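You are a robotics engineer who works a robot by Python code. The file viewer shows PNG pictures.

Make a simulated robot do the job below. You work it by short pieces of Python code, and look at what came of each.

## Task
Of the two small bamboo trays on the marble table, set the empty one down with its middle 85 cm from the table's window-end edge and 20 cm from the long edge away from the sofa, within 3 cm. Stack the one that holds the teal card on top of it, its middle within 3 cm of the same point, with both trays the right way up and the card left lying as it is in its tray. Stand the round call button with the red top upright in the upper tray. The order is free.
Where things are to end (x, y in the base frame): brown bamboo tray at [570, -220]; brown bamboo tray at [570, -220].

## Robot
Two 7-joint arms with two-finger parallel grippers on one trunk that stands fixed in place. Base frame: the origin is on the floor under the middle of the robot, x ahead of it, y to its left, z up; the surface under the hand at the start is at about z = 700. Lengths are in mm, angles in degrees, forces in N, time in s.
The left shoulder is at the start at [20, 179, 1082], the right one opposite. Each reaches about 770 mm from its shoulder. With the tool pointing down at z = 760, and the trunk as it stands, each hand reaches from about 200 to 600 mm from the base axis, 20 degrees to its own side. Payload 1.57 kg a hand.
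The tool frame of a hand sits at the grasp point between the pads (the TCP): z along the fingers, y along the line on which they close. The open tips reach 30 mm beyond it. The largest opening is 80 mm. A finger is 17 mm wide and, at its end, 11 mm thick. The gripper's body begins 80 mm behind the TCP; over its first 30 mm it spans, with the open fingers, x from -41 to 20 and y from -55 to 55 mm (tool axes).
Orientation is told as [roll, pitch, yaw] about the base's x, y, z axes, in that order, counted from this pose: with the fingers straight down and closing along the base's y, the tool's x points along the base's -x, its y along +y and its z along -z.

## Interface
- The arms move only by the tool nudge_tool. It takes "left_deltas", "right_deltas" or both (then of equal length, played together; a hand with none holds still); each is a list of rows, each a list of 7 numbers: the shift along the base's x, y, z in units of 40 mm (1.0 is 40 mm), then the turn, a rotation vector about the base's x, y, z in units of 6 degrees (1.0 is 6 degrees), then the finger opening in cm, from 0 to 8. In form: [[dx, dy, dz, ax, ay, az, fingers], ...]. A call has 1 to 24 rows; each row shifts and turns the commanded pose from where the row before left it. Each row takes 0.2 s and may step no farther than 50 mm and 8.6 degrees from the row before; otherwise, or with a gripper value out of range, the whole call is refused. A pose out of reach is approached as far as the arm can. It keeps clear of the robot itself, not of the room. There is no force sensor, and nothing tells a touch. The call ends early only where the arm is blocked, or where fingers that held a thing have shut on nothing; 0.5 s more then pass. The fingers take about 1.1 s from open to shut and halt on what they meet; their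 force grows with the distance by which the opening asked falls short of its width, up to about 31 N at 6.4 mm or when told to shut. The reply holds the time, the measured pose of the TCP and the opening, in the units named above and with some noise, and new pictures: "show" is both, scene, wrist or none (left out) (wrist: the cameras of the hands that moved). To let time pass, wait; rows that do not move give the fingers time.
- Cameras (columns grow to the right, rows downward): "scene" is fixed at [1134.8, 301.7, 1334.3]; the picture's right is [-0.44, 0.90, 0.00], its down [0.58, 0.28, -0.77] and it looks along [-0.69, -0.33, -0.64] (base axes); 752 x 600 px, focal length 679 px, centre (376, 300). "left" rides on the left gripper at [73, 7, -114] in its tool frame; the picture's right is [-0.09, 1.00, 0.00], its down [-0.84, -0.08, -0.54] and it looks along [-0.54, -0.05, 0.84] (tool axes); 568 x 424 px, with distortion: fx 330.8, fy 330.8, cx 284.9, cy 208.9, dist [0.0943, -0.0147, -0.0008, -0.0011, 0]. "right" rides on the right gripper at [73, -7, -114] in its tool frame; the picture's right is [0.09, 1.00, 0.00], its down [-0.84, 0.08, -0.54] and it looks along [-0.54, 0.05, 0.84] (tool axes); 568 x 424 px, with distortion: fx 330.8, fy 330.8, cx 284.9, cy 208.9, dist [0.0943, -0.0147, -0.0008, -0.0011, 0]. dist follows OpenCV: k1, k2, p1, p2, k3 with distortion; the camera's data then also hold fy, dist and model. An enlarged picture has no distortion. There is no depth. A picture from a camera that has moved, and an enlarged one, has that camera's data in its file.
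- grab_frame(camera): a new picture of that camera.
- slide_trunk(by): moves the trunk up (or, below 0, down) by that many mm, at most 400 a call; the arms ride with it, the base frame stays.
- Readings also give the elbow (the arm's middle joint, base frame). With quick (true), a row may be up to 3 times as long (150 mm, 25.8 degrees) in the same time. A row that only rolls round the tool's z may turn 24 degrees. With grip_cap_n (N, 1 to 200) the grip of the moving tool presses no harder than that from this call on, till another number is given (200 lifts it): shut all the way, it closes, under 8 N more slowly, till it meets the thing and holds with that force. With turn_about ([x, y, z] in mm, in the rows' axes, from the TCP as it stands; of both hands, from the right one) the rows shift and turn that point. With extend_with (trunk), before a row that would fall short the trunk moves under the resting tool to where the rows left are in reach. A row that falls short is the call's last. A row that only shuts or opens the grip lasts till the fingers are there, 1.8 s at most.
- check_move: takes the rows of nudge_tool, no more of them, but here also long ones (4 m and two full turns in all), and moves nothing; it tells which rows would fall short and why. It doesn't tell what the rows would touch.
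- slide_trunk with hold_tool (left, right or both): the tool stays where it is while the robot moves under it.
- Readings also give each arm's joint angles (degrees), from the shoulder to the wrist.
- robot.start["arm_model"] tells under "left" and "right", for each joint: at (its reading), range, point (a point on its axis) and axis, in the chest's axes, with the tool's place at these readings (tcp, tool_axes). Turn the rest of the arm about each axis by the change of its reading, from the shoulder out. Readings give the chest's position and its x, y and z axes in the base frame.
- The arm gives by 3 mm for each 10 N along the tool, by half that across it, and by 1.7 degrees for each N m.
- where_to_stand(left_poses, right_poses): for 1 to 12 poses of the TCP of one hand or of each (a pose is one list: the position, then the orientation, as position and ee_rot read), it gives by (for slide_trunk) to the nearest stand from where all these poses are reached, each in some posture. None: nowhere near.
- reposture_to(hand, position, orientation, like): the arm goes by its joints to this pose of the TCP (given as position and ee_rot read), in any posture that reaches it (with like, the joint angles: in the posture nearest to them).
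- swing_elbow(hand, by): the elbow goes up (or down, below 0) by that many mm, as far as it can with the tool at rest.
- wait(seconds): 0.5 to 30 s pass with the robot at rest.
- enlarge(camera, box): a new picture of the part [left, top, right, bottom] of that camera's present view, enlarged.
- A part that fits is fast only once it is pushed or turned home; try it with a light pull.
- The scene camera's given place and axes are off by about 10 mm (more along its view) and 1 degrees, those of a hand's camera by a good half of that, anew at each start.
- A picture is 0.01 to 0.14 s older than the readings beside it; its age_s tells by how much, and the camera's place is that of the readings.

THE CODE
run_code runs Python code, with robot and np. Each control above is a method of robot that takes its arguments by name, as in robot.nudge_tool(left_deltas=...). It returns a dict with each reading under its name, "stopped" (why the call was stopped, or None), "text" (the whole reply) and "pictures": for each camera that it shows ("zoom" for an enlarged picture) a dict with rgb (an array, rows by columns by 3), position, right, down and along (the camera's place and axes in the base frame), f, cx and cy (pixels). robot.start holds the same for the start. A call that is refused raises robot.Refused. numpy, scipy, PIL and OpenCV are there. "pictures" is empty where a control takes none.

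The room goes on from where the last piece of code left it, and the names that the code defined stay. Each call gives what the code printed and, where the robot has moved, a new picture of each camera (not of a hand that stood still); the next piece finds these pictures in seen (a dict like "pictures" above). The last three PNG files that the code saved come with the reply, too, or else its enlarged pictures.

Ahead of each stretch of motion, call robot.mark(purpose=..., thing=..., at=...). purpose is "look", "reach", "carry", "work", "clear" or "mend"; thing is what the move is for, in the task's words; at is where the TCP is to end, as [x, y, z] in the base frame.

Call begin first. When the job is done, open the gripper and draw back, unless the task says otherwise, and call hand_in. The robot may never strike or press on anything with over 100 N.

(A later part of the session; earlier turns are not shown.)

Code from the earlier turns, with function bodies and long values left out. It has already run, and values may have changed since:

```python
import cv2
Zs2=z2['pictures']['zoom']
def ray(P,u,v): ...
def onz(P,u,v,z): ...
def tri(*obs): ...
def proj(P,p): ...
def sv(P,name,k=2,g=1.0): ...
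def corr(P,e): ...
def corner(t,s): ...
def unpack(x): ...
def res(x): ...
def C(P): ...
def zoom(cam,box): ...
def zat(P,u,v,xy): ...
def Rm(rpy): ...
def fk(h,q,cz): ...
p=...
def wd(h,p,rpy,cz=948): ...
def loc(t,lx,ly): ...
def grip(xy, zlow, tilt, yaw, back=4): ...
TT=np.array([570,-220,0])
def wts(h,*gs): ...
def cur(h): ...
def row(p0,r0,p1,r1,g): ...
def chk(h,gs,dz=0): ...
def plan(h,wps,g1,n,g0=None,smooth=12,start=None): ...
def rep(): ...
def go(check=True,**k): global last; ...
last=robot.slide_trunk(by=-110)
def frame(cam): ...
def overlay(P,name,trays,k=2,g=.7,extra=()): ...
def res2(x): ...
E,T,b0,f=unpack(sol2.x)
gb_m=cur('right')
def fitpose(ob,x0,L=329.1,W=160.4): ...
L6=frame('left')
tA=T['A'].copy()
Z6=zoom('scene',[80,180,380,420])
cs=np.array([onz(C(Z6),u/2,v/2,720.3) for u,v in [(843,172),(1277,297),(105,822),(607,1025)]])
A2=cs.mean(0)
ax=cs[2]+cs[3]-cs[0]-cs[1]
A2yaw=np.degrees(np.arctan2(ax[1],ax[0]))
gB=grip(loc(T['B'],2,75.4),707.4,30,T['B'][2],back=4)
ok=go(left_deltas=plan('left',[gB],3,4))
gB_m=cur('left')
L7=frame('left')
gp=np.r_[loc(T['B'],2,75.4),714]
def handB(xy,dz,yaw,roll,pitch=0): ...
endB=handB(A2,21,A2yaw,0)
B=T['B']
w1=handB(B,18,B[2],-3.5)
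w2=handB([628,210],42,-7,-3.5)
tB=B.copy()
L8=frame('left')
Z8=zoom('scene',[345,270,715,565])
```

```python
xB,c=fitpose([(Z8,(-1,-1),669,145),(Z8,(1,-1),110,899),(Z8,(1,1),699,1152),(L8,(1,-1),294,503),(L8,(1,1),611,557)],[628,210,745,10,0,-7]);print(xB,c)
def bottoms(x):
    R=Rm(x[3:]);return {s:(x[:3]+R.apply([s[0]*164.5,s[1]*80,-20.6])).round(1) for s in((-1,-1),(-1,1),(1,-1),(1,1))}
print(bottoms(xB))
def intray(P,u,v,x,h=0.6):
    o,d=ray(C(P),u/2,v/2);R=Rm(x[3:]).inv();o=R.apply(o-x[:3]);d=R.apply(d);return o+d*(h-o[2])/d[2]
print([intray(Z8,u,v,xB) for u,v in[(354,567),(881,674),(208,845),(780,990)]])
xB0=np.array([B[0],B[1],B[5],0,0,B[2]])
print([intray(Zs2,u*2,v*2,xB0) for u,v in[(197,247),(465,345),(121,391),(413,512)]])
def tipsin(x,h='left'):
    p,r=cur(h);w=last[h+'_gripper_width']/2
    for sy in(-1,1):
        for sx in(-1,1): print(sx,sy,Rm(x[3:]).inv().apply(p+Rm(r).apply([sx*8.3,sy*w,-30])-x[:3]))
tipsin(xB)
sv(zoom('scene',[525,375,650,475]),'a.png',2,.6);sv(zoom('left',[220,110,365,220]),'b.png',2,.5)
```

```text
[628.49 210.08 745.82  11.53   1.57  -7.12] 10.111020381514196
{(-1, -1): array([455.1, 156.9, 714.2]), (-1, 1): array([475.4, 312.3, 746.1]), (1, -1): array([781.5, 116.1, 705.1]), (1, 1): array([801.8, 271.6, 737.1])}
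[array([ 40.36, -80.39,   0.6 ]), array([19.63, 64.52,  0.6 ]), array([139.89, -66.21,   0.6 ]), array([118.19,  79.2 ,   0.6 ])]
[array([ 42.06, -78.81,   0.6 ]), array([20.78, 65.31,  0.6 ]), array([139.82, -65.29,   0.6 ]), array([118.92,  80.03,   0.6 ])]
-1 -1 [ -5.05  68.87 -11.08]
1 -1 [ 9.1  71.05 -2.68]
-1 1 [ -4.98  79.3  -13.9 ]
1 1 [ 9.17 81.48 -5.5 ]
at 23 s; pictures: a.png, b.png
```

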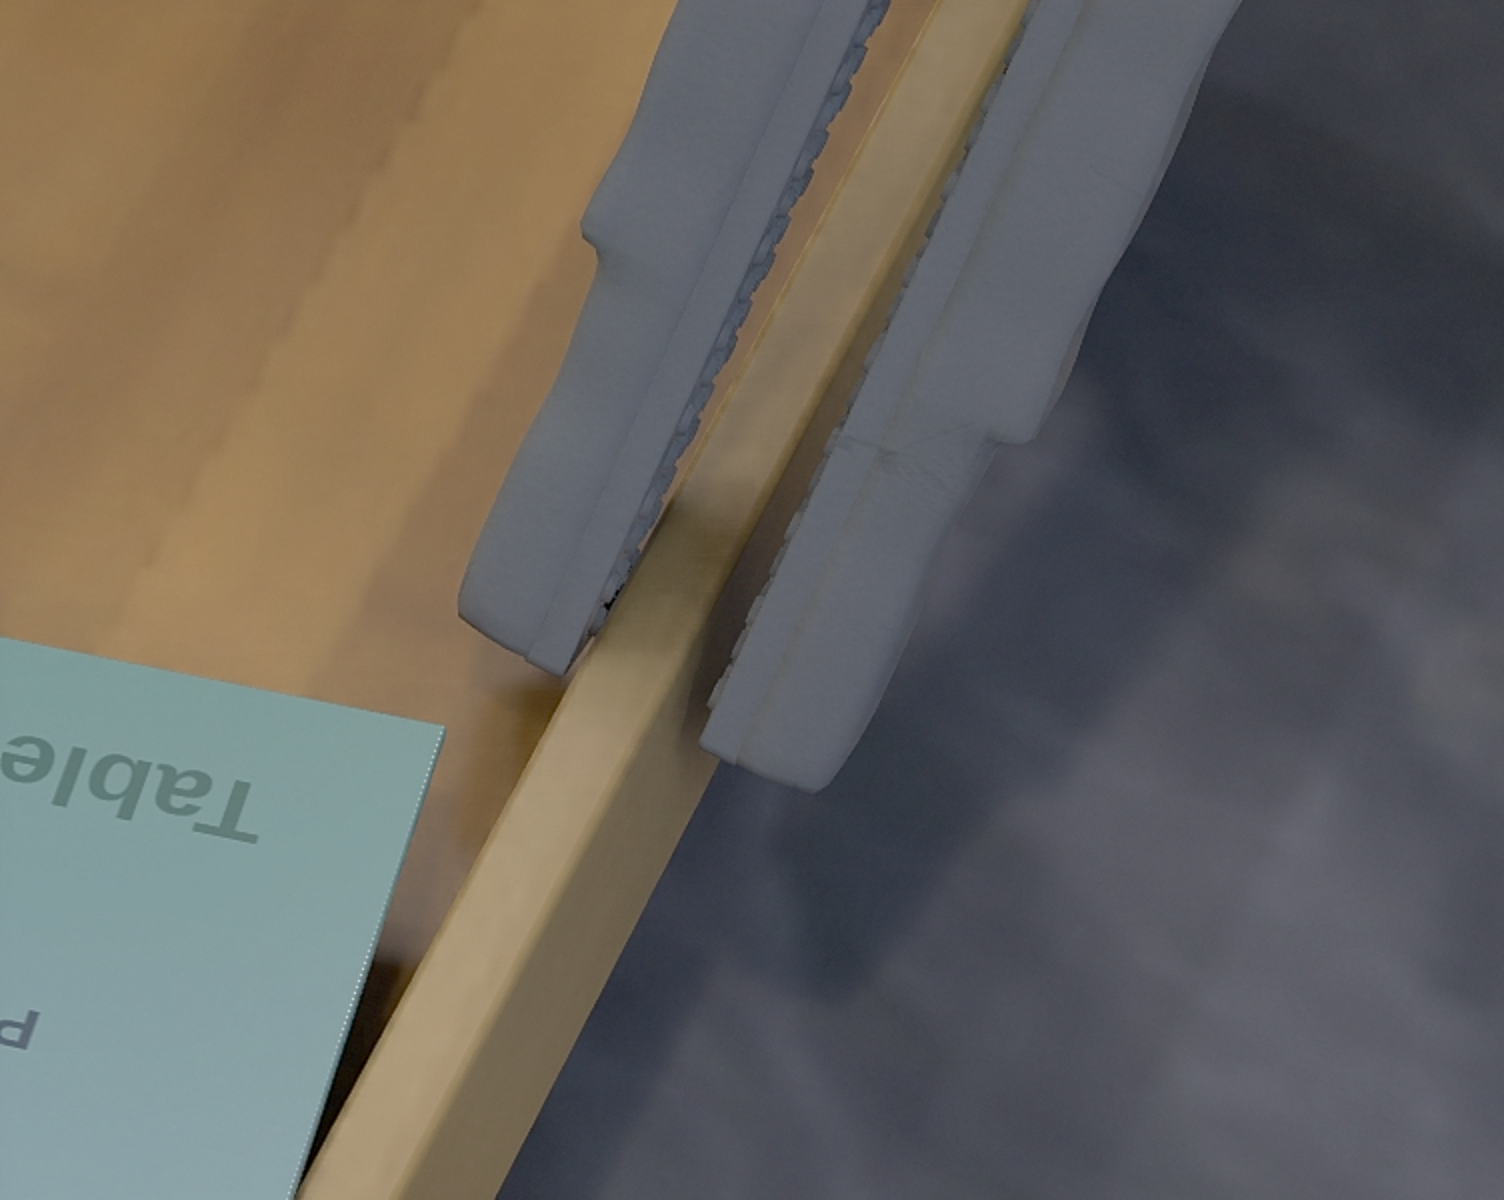

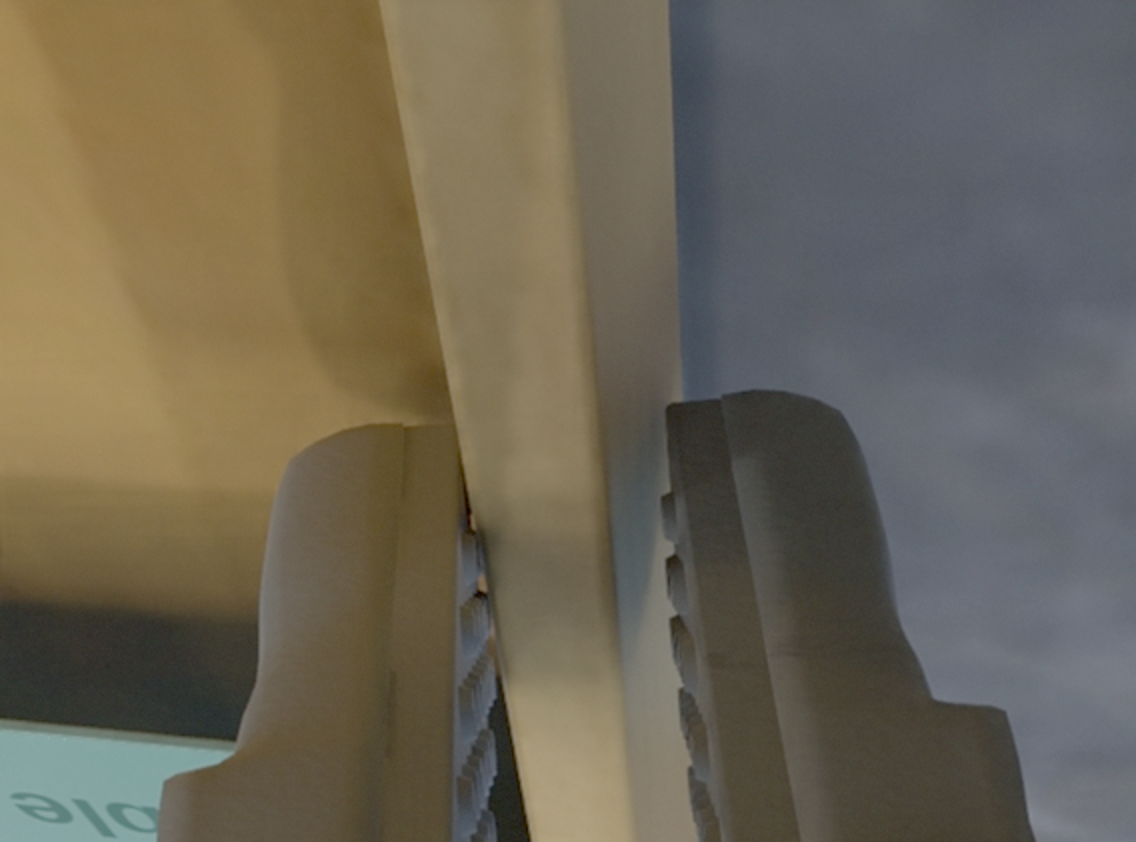

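```python
def hand_for(x_to,x_from,hp):
    D=Rm(x_to[3:])*Rm(x_from[3:]).inv()
    return np.array(x_to[:3])+D.apply(hp[0]-x_from[:3]),(D*Rm(hp[1])).as_euler('xyz',degrees=True)
h8=cur('left')
w1=hand_for([612,185,761,1.5,0.3,-6],xB,h8);x9=np.array([580,100,765,0,0,-3.5]);w2=hand_for(x9,xB,h8)
print(w1,w2, chk('left',[w1,w2,hand_for([A2[0],A2[1],762,0,0,A2yaw],xB,h8),hand_for([A2[0],A2[1],741,0,0,A2yaw],xB,h8)]))
go(left_deltas=plan('left',[w1,w2],0,12,smooth=10))
tB=B.copy();tB[:3]=x9[[0,1,5]];tB[5]=x9[2]
L9=frame('left');overlay(L9,'a.png',[tB]);Z9=zoom('scene',[270,220,640,515]);overlay(Z9,'b.png',[tB])
```

```text
(array([607.07, 267.47, 779.58]), array([-15.88, -30.32,   1.85])) (array([571.41, 182.64, 781.37]), array([-17.65, -30.4 ,   5.25])) every row is in reach
stopped None t 26.1 chest [-0.3, 0.1, 973.3]
left [571.4, 182.4, 781.2] [-17.3, -30.1, 5.1] 10.8 [79.2, 47.4, -76.9, 85.6, 75.6, -60.8, 39.0] [235.9, 374.5, 939.7]
right [489.4, -373.9, 820.8] [0.0, -15.1, 0.1] 69.7 [88.8, 63.5, -78.1, 81.4, -96.7, 86.2, -162.7] [177.2, -429.3, 974.5]
at 26 s; pictures: scene, left, a.png, b.png
```

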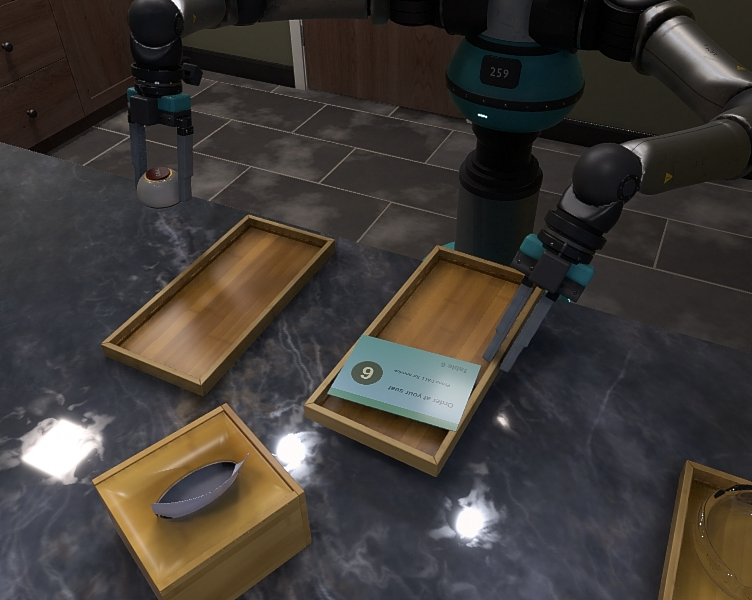

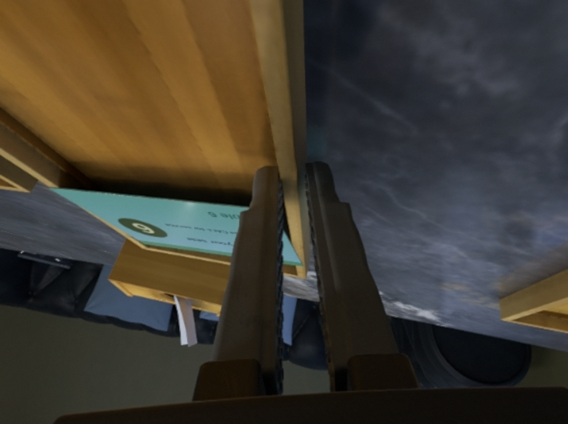

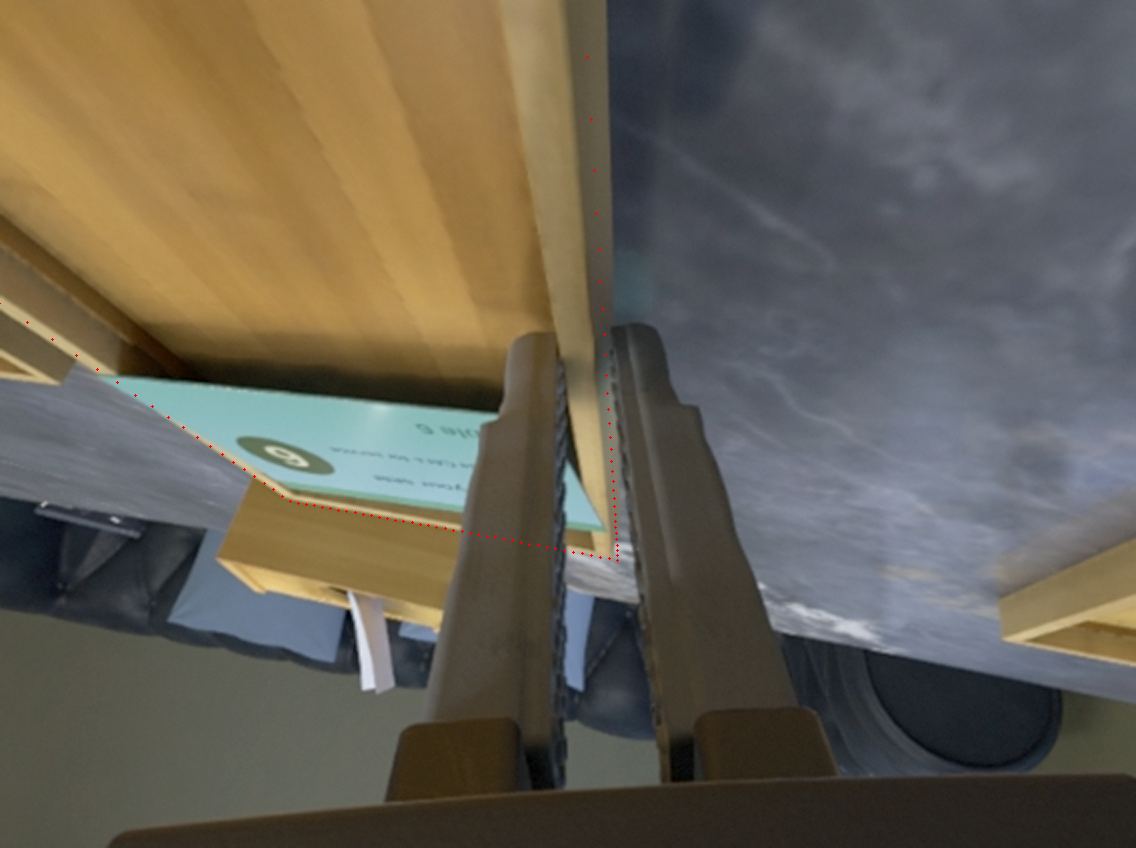

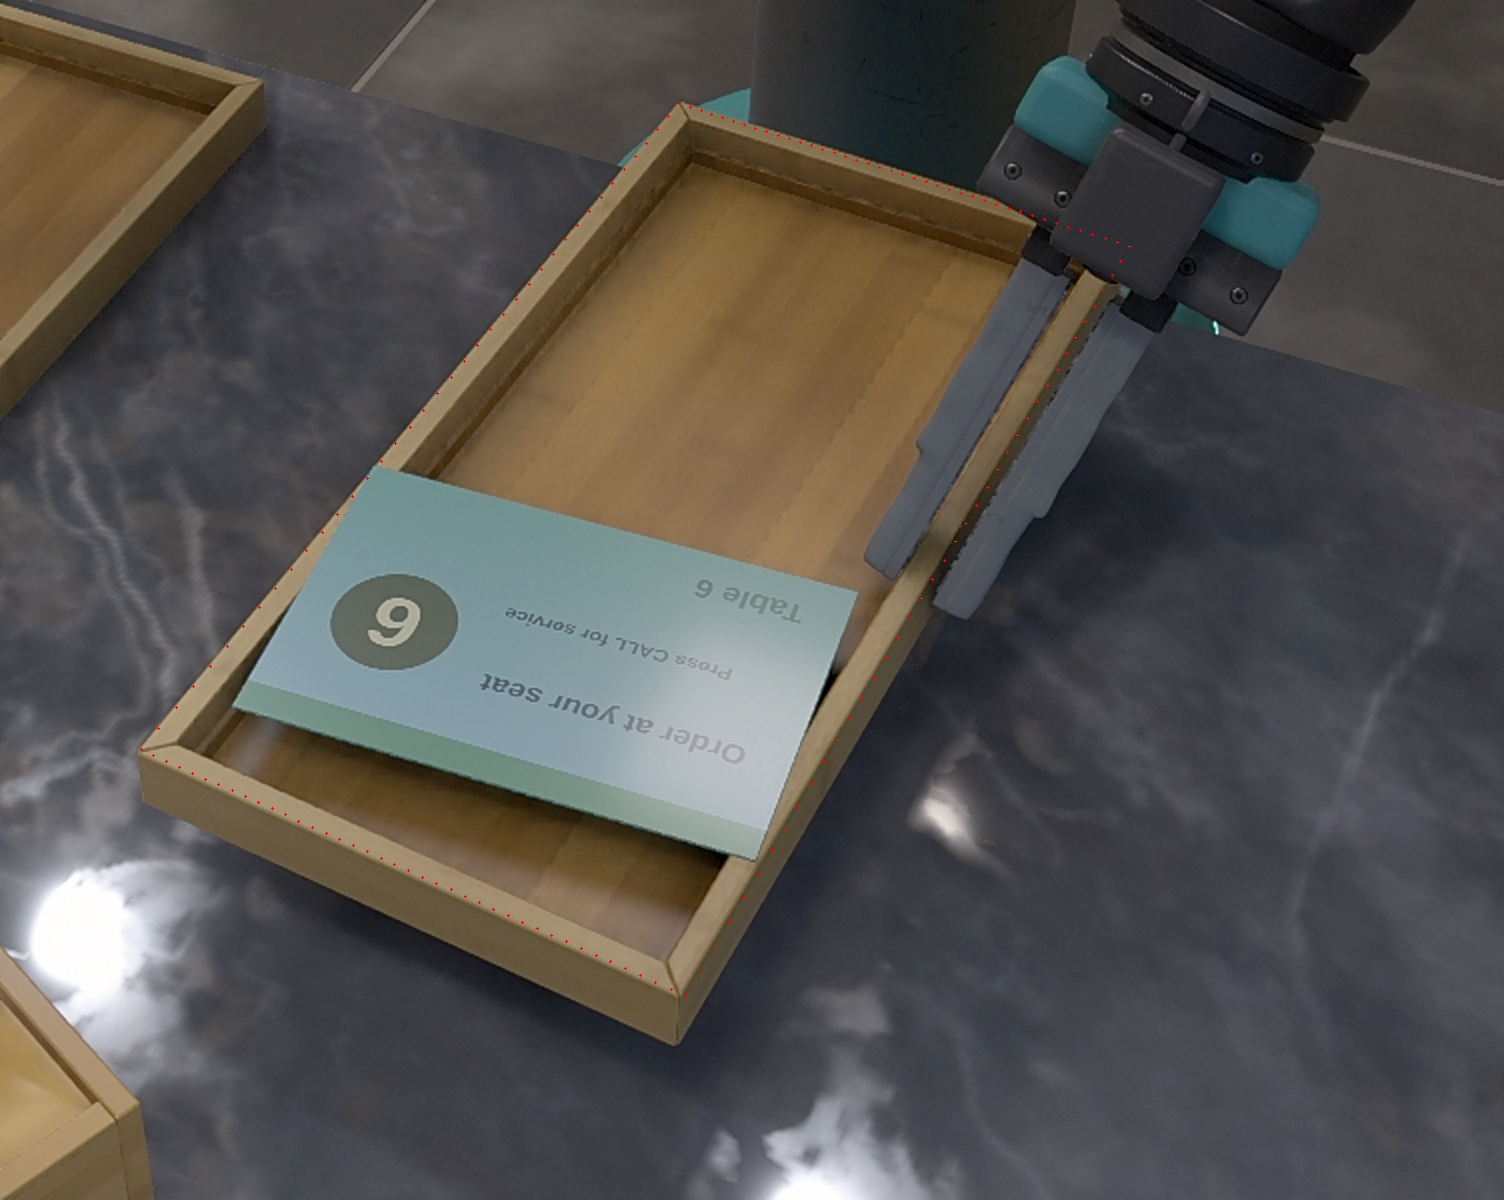

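```python
xB9,c=fitpose([(Z9,(-1,-1),682,102),(Z9,(1,-1),139,750),(Z9,(1,1),680,994),(L9,(1,-1),293,502),(L9,(1,1),611,556)],x9);print(xB9,c)
h9=cur('left')
x10=np.array([A2[0],A2[1],754,0,0,A2yaw])
w1=hand_for([A2[0],A2[1]+35,765,0,0,A2yaw],xB9,h9);w2=hand_for(x10,xB9,h9)
robot.mark(purpose='carry',thing='bamboo tray that holds the teal card',at=[float(v) for v in w2[0]-[0,0,13]])
go(left_deltas=plan('left',[w1,w2],0,18,smooth=10))
tB=B.copy();tB[:3]=x10[[0,1,5]];tB[5]=x10[2];tA=np.array([A2[0],A2[1],A2yaw,329.1,160.4,720.3])
L10=frame('left');overlay(L10,'a.png',[tB]);Z10=zoom('scene',[80,170,380,410]);overlay(Z10,'b.png',[tB])
```

```text
[580.    99.73 765.09   0.21   0.27  -3.8 ] 8.098704613548756
stopped None t 29.9 chest [1.4, -0.6, 971.1]
left [558.1, -136.1, 770.2] [-18.0, -30.6, 8.8] 10.8 [81.8, -1.6, -82.9, 64.2, 55.1, -67.3, 73.3] [308.0, 142.3, 934.1]
right [489.4, -374.0, 820.4] [0.0, -15.1, 0.1] 69.7 [88.9, 63.5, -78.1, 81.3, -96.7, 86.4, -162.7] [172.8, -426.1, 975.3]
at 30 s; pictures: scene, left, a.png, b.png
```

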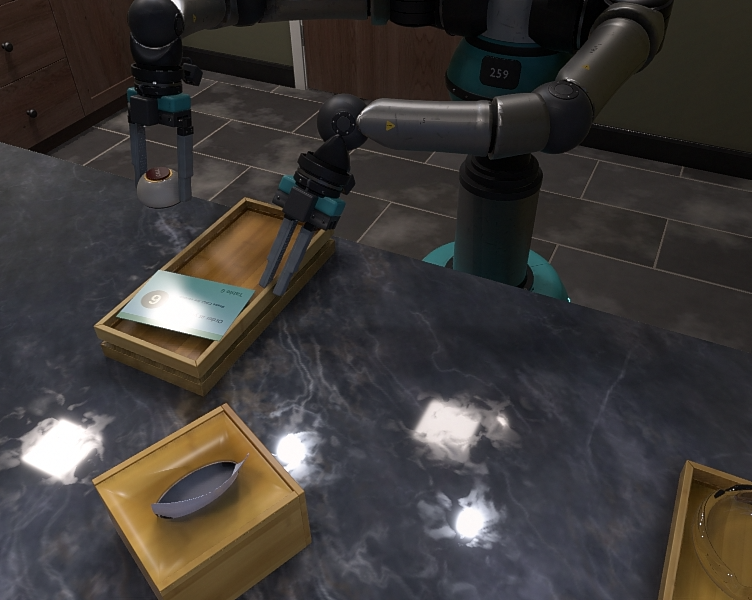

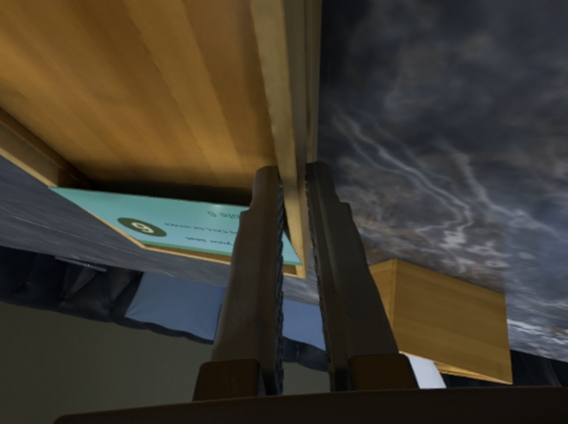

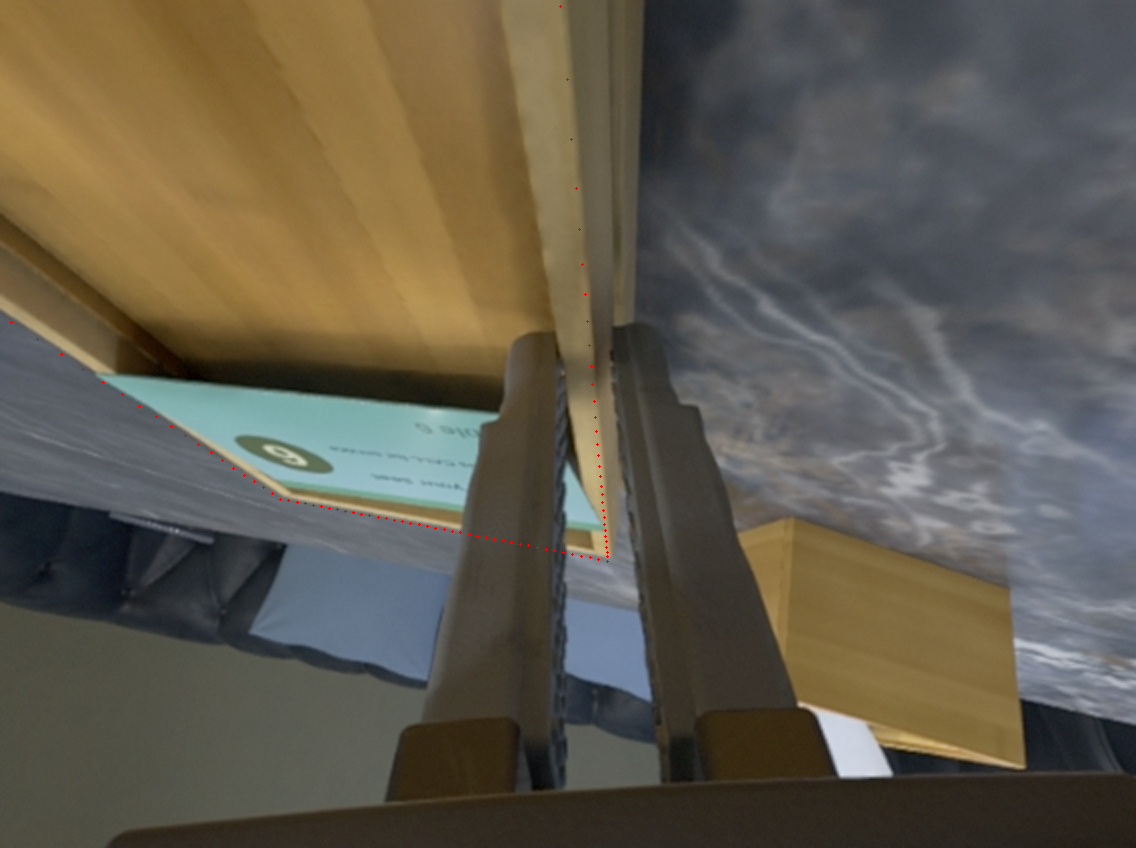

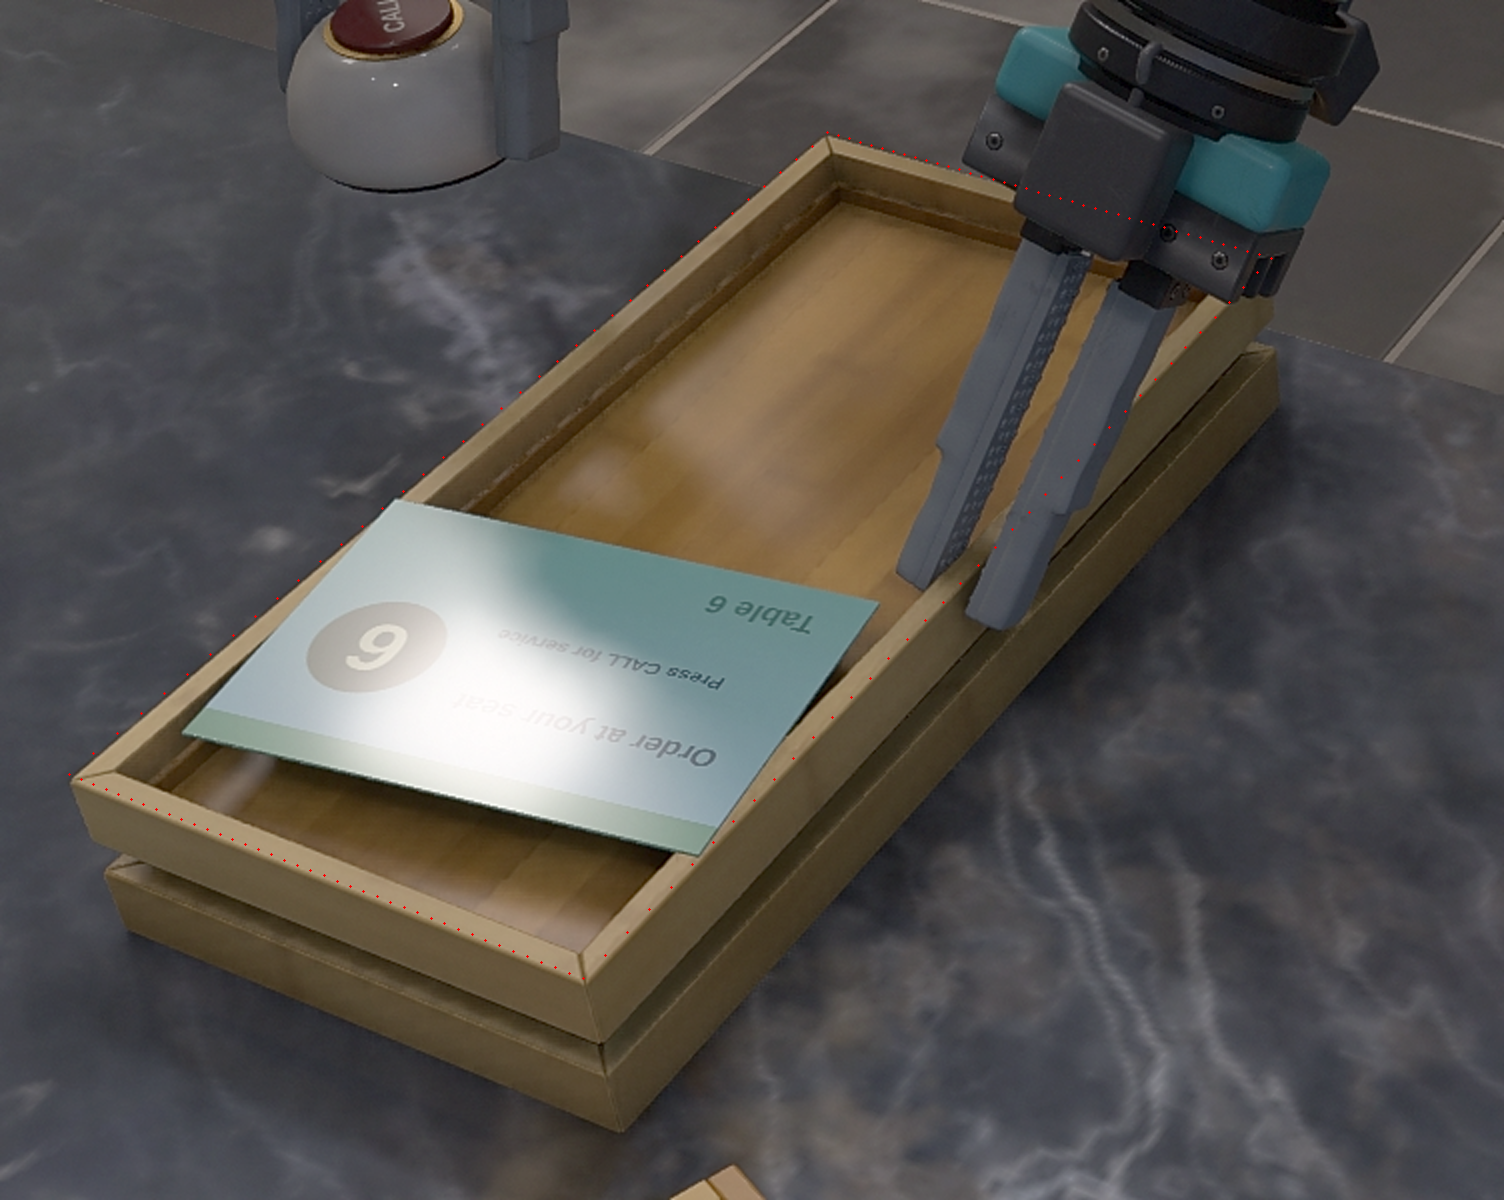

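```python
xB10,c=fitpose([(Z10,(-1,-1),828,136),(Z10,(1,-1),71,781),(Z10,(1,1),586,983),(L10,(1,-1),291,501),(L10,(1,1),609,555)],x10);print(xB10,c)
print([intray(Z10,u,v,xB10) for u,v in[(395,499),(880,602),(182,734),(701,856)]])
h10=cur('left');x11=np.array([A2[0],A2[1],740.0,0.2,0,A2yaw]);w=hand_for(x11,xB10,h10);print(w)
if np.linalg.norm(xB10[:3]-x10[:3])<4:
    go(left_deltas=plan('left',[w],0,5))
    tB[5]=740.8
    L11=frame('left');overlay(L11,'a.png',[tB]);Z11=zoom('scene',[80,170,380,410]);overlay(Z11,'b.png',[tB])
```

```text
[ 571.54 -217.94  753.08   -0.08    0.05   -0.33] 9.199186436951788
[array([ 40.42, -81.17,   0.6 ]), array([19.11, 63.99,  0.6 ]), array([139.52, -66.68,   0.6 ]), array([118.1 ,  78.73,   0.6 ])]
(array([ 557.53, -137.12,  757.51]), array([-17.69, -30.69,   8.46]))
stopped None t 31.2 chest [1.1, -0.5, 971.2]
left [556.8, -137.1, 759.9] [-17.8, -30.7, 9.0] 10.7 [80.8, -1.9, -83.4, 63.7, 54.1, -66.5, 73.6] [306.6, 142.7, 928.7]
right [489.1, -374.0, 820.7] [0.0, -15.1, 0.1] 69.7 [88.9, 63.5, -78.1, 81.4, -96.7, 86.3, -162.7] [172.8, -426.1, 975.3]
at 31 s; pictures: scene, left, a.png, b.png
```

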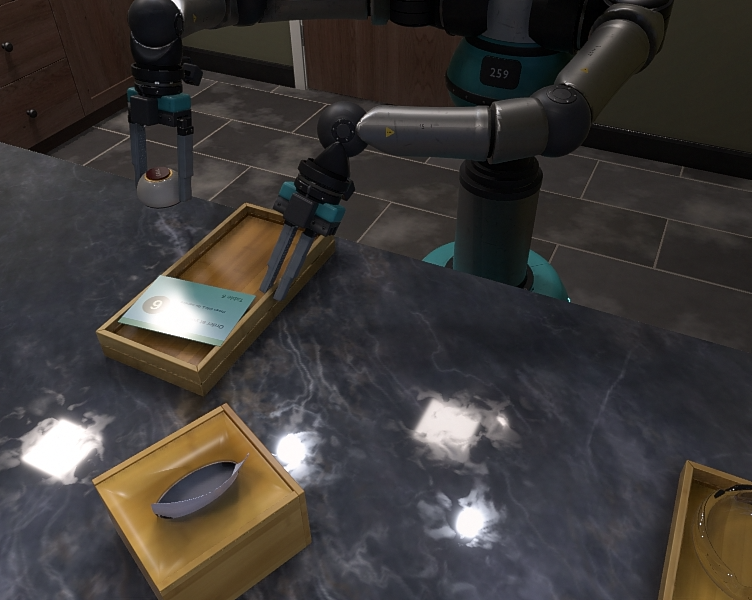

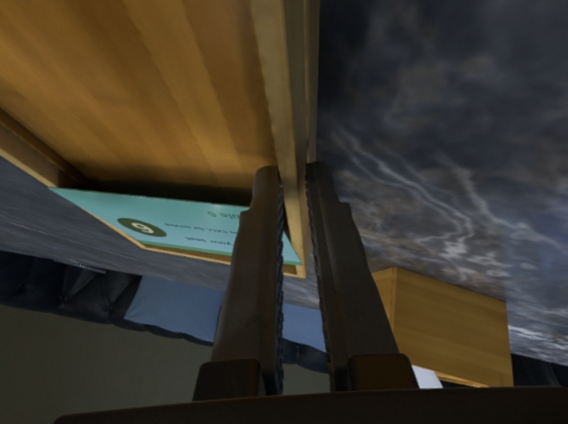

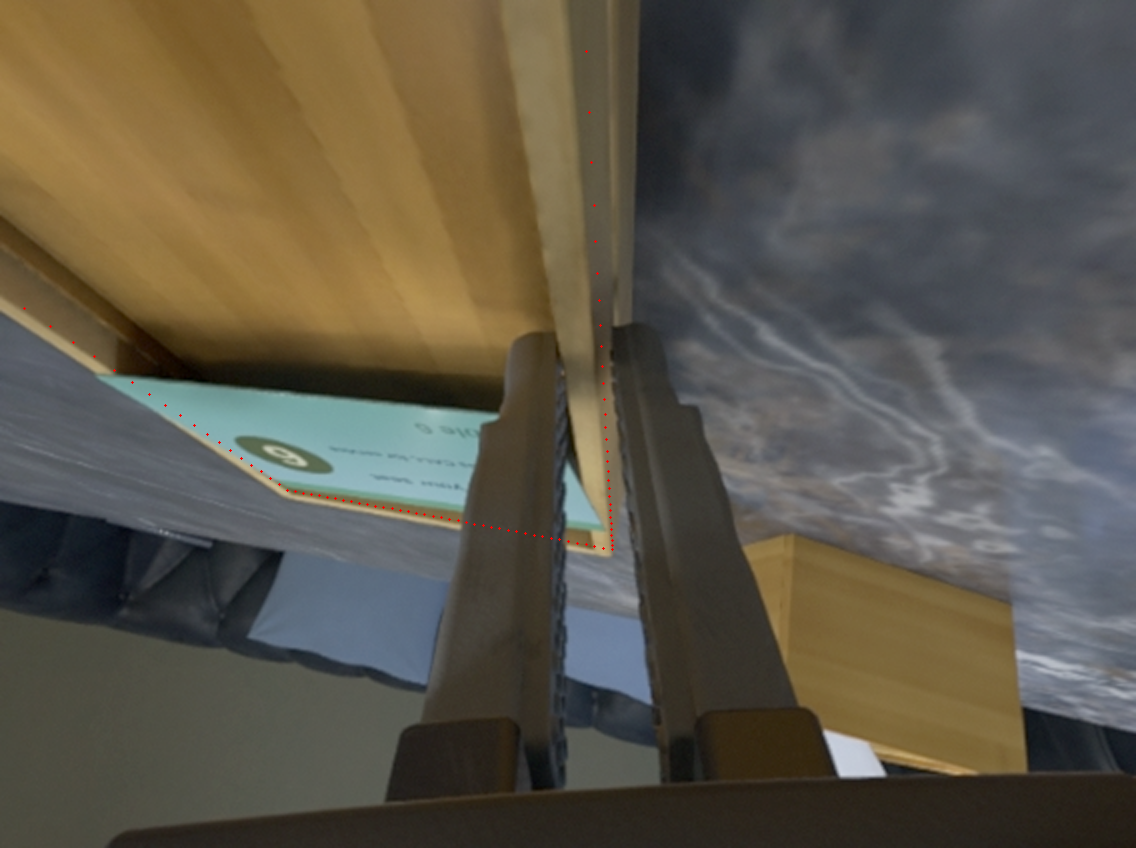

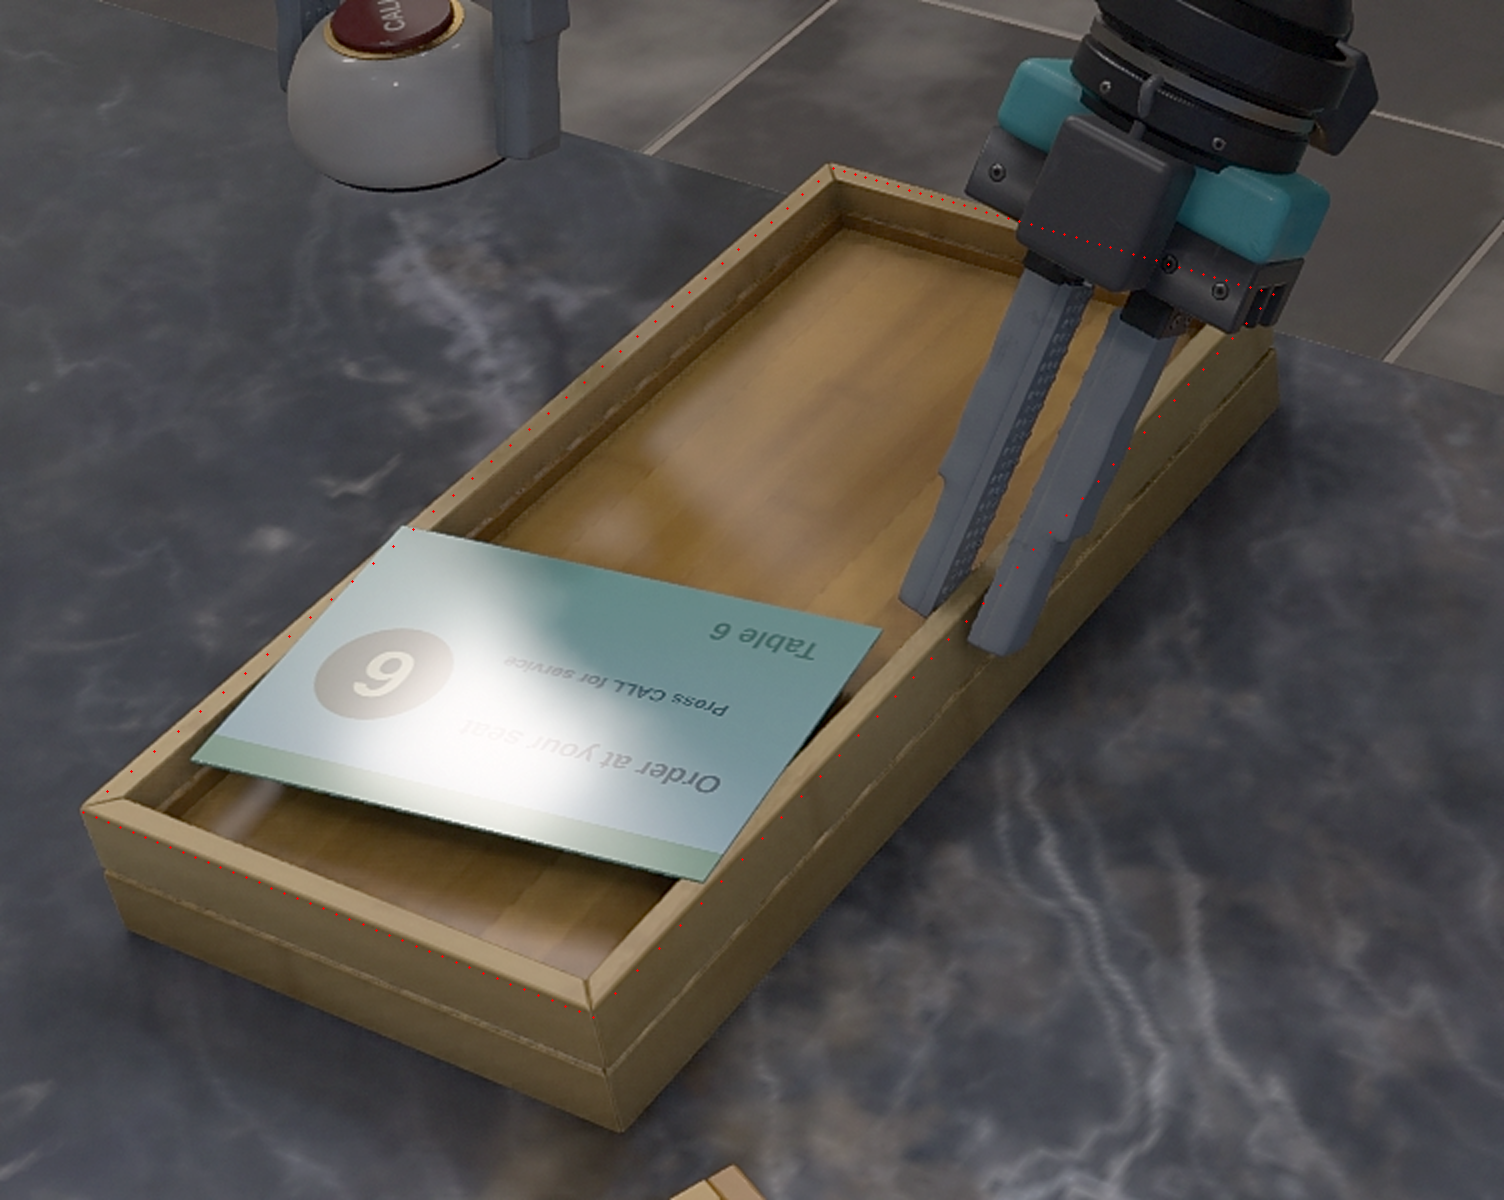

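```python
sv(zoom('scene',[90,305,215,405]),'a.png',2,.6);sv(zoom('scene',[235,220,360,320]),'b.png',2,.5)
```

```text
at 31 s; pictures: a.png, b.png
```

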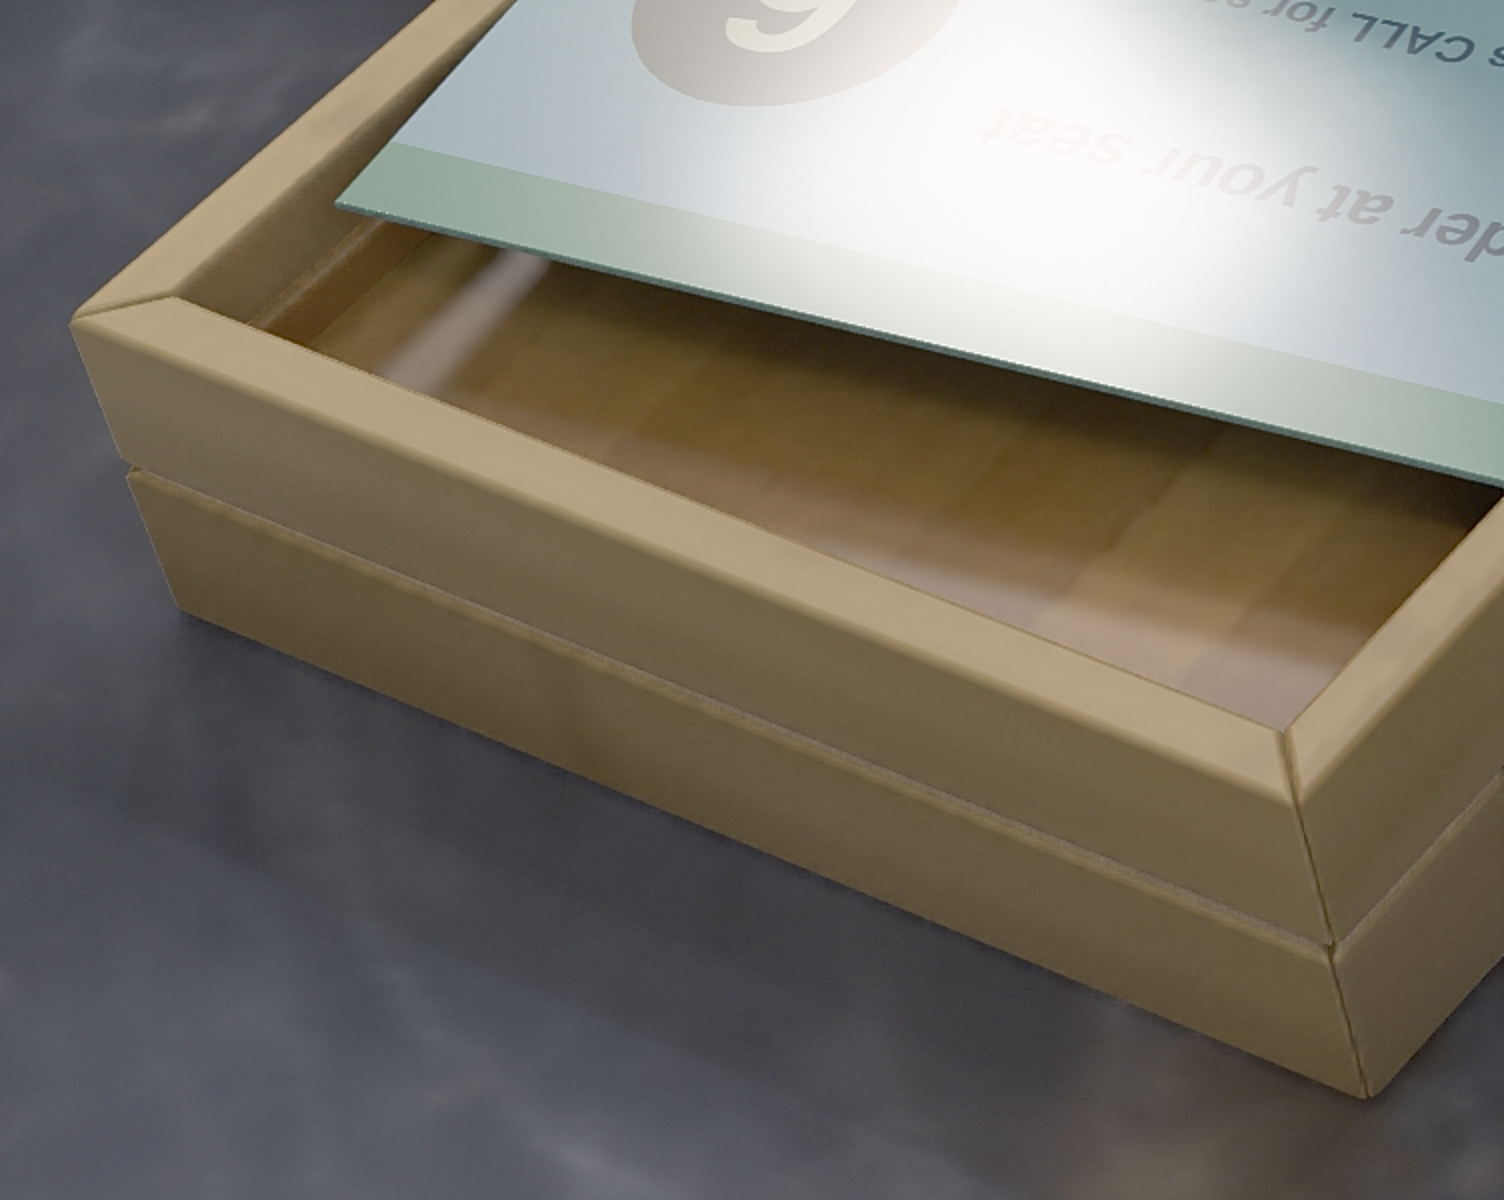

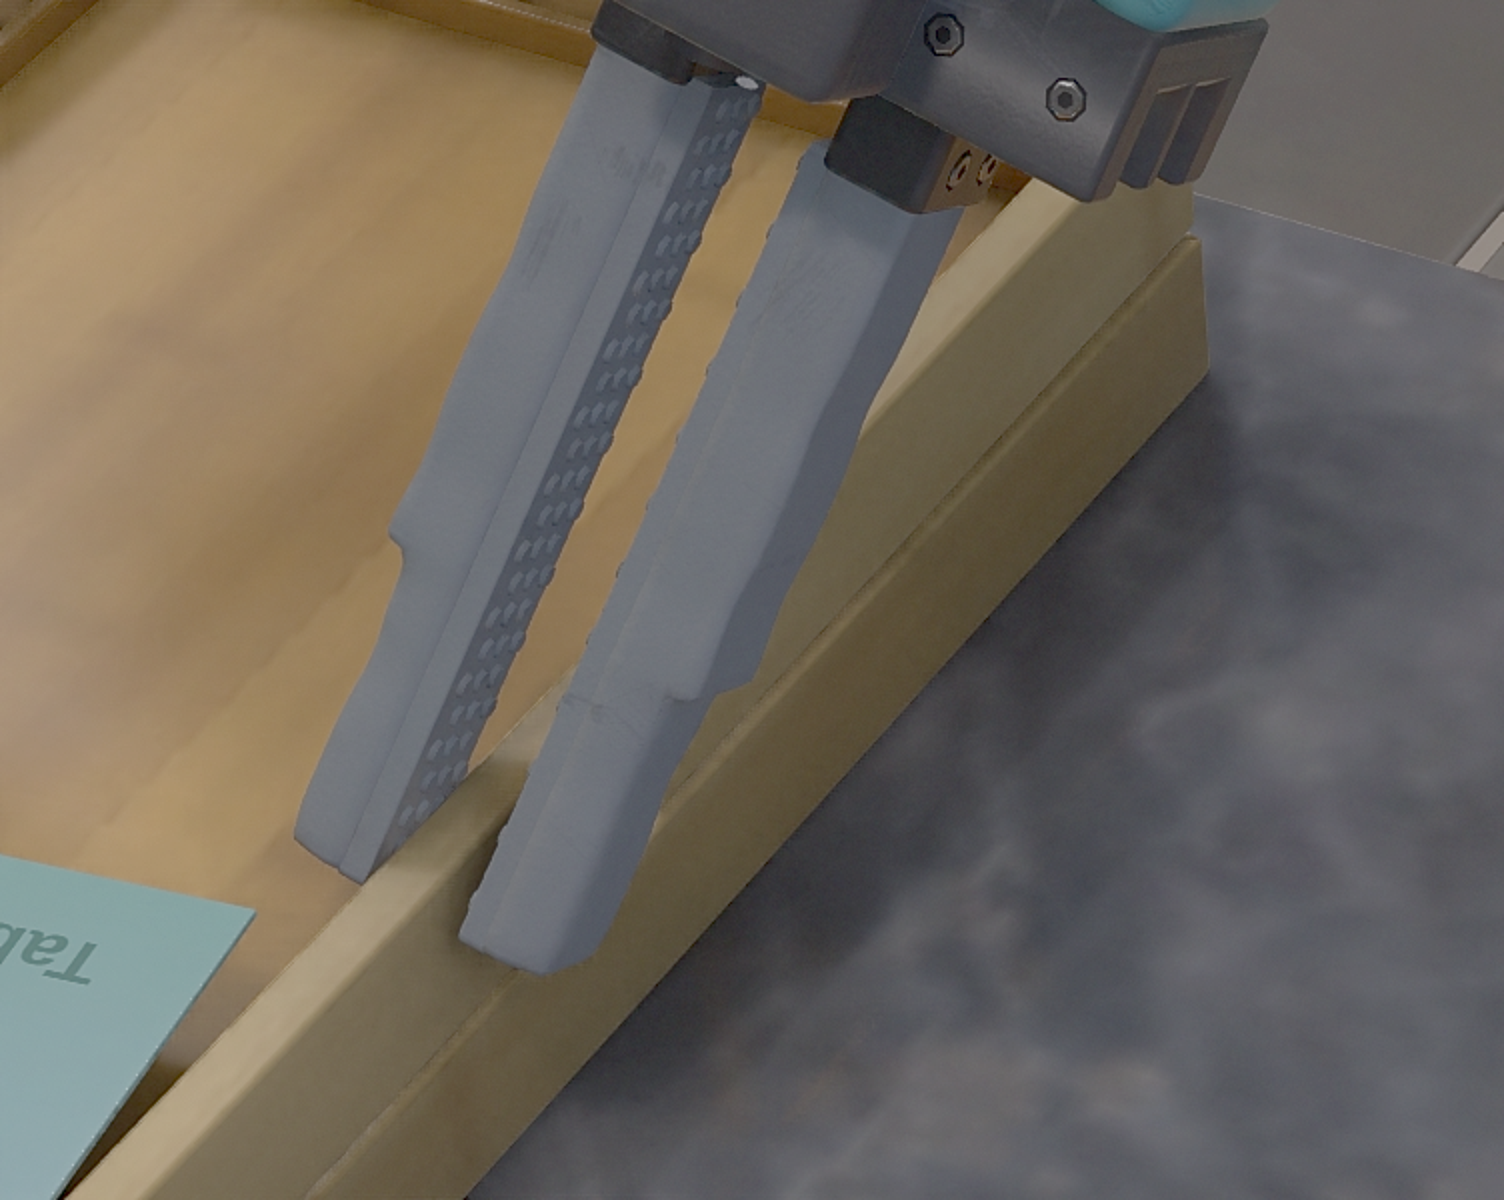

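```python
p,r=cur('left');up=Rm(r).apply([0,0,1]);rest=(np.array([470,130,860.]),[0,-22,0])
robot.mark(purpose='clear',thing='bamboo tray that holds the teal card',at=[float(v) for v in rest[0]])
go(check=False,left_deltas=[[0,0,0,0,0,0,3]])
p,r=cur('left')
go(left_deltas=plan('left',[(p+up*55,r),rest],3,13,smooth=12))
place=(gb_m[0]+[500-532.5,-218.4+245.6,27.0],[0,-15.1,0.1]);print(place)
robot.mark(purpose='carry',thing='round call button with the red top',at=[float(v) for v in place[0]])
Z12=zoom('scene',[80,170,380,410])
dif=np.abs(cv2.GaussianBlur(Z12['rgb'],(0,0),2).astype(int)-cv2.GaussianBlur(Z11['rgb'],(0,0),2))[380:580,30:330].mean();print('diff',dif)
if dif<10:
    go(right_deltas=plan('right',[(place[0]+[0,-12,55],place[1]),(place[0]+[0,0,12],place[1])],0,9,smooth=10))
tB[5]=742.3
R12=frame('right');overlay(R12,'a.png',[tB]);Z12=zoom('scene',[80,170,380,410]);overlay(Z12,'b.png',[tB])
```

```text
stopped None t 31.9 chest [1.3, -0.5, 971.1]
left [556.5, -137.4, 757.5] [-17.8, -30.7, 9.0] 29.9 [80.5, -1.9, -83.5, 63.7, 53.9, -66.3, 73.7] [307.8, 141.0, 928.4]
right [489.2, -374.0, 820.5] [0.0, -15.1, 0.1] 69.7 [88.9, 63.5, -78.1, 81.3, -96.7, 86.4, -162.7] [172.8, -426.1, 975.3]
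stopped None t 34.9 chest [-0.4, 0.2, 972.7]
left [469.4, 129.0, 859.4] [0.2, -21.7, -0.5] 29.9 [93.5, 42.0, -78.3, 105.5, 76.8, -92.9, 61.4] [256.3, 353.4, 994.1]
right [489.2, -373.9, 820.4] [0.0, -15.1, 0.1] 69.7 [88.7, 63.5, -78.2, 81.4, -96.7, 86.1, -162.7] [172.1, -428.6, 976.6]
(array([ 493.7, -218.4,  760.2]), [0, -15.1, 0.1])
diff 0.2737
stopped None t 37.0 chest [-0.3, 0.2, 972.7]
left [469.7, 128.6, 859.4] [0.2, -21.7, -0.5] 29.9 [93.5, 41.9, -78.3, 105.5, 76.8, -93.0, 61.4] [253.3, 351.3, 992.4]
right [494.3, -217.7, 772.6] [0.0, -15.1, 0.1] 69.7 [83.6, 49.9, -80.5, 94.4, -104.2, 84.0, -136.0] [232.1, -383.6, 952.6]
at 37 s; pictures: scene, right, left, a.png, b.png
```

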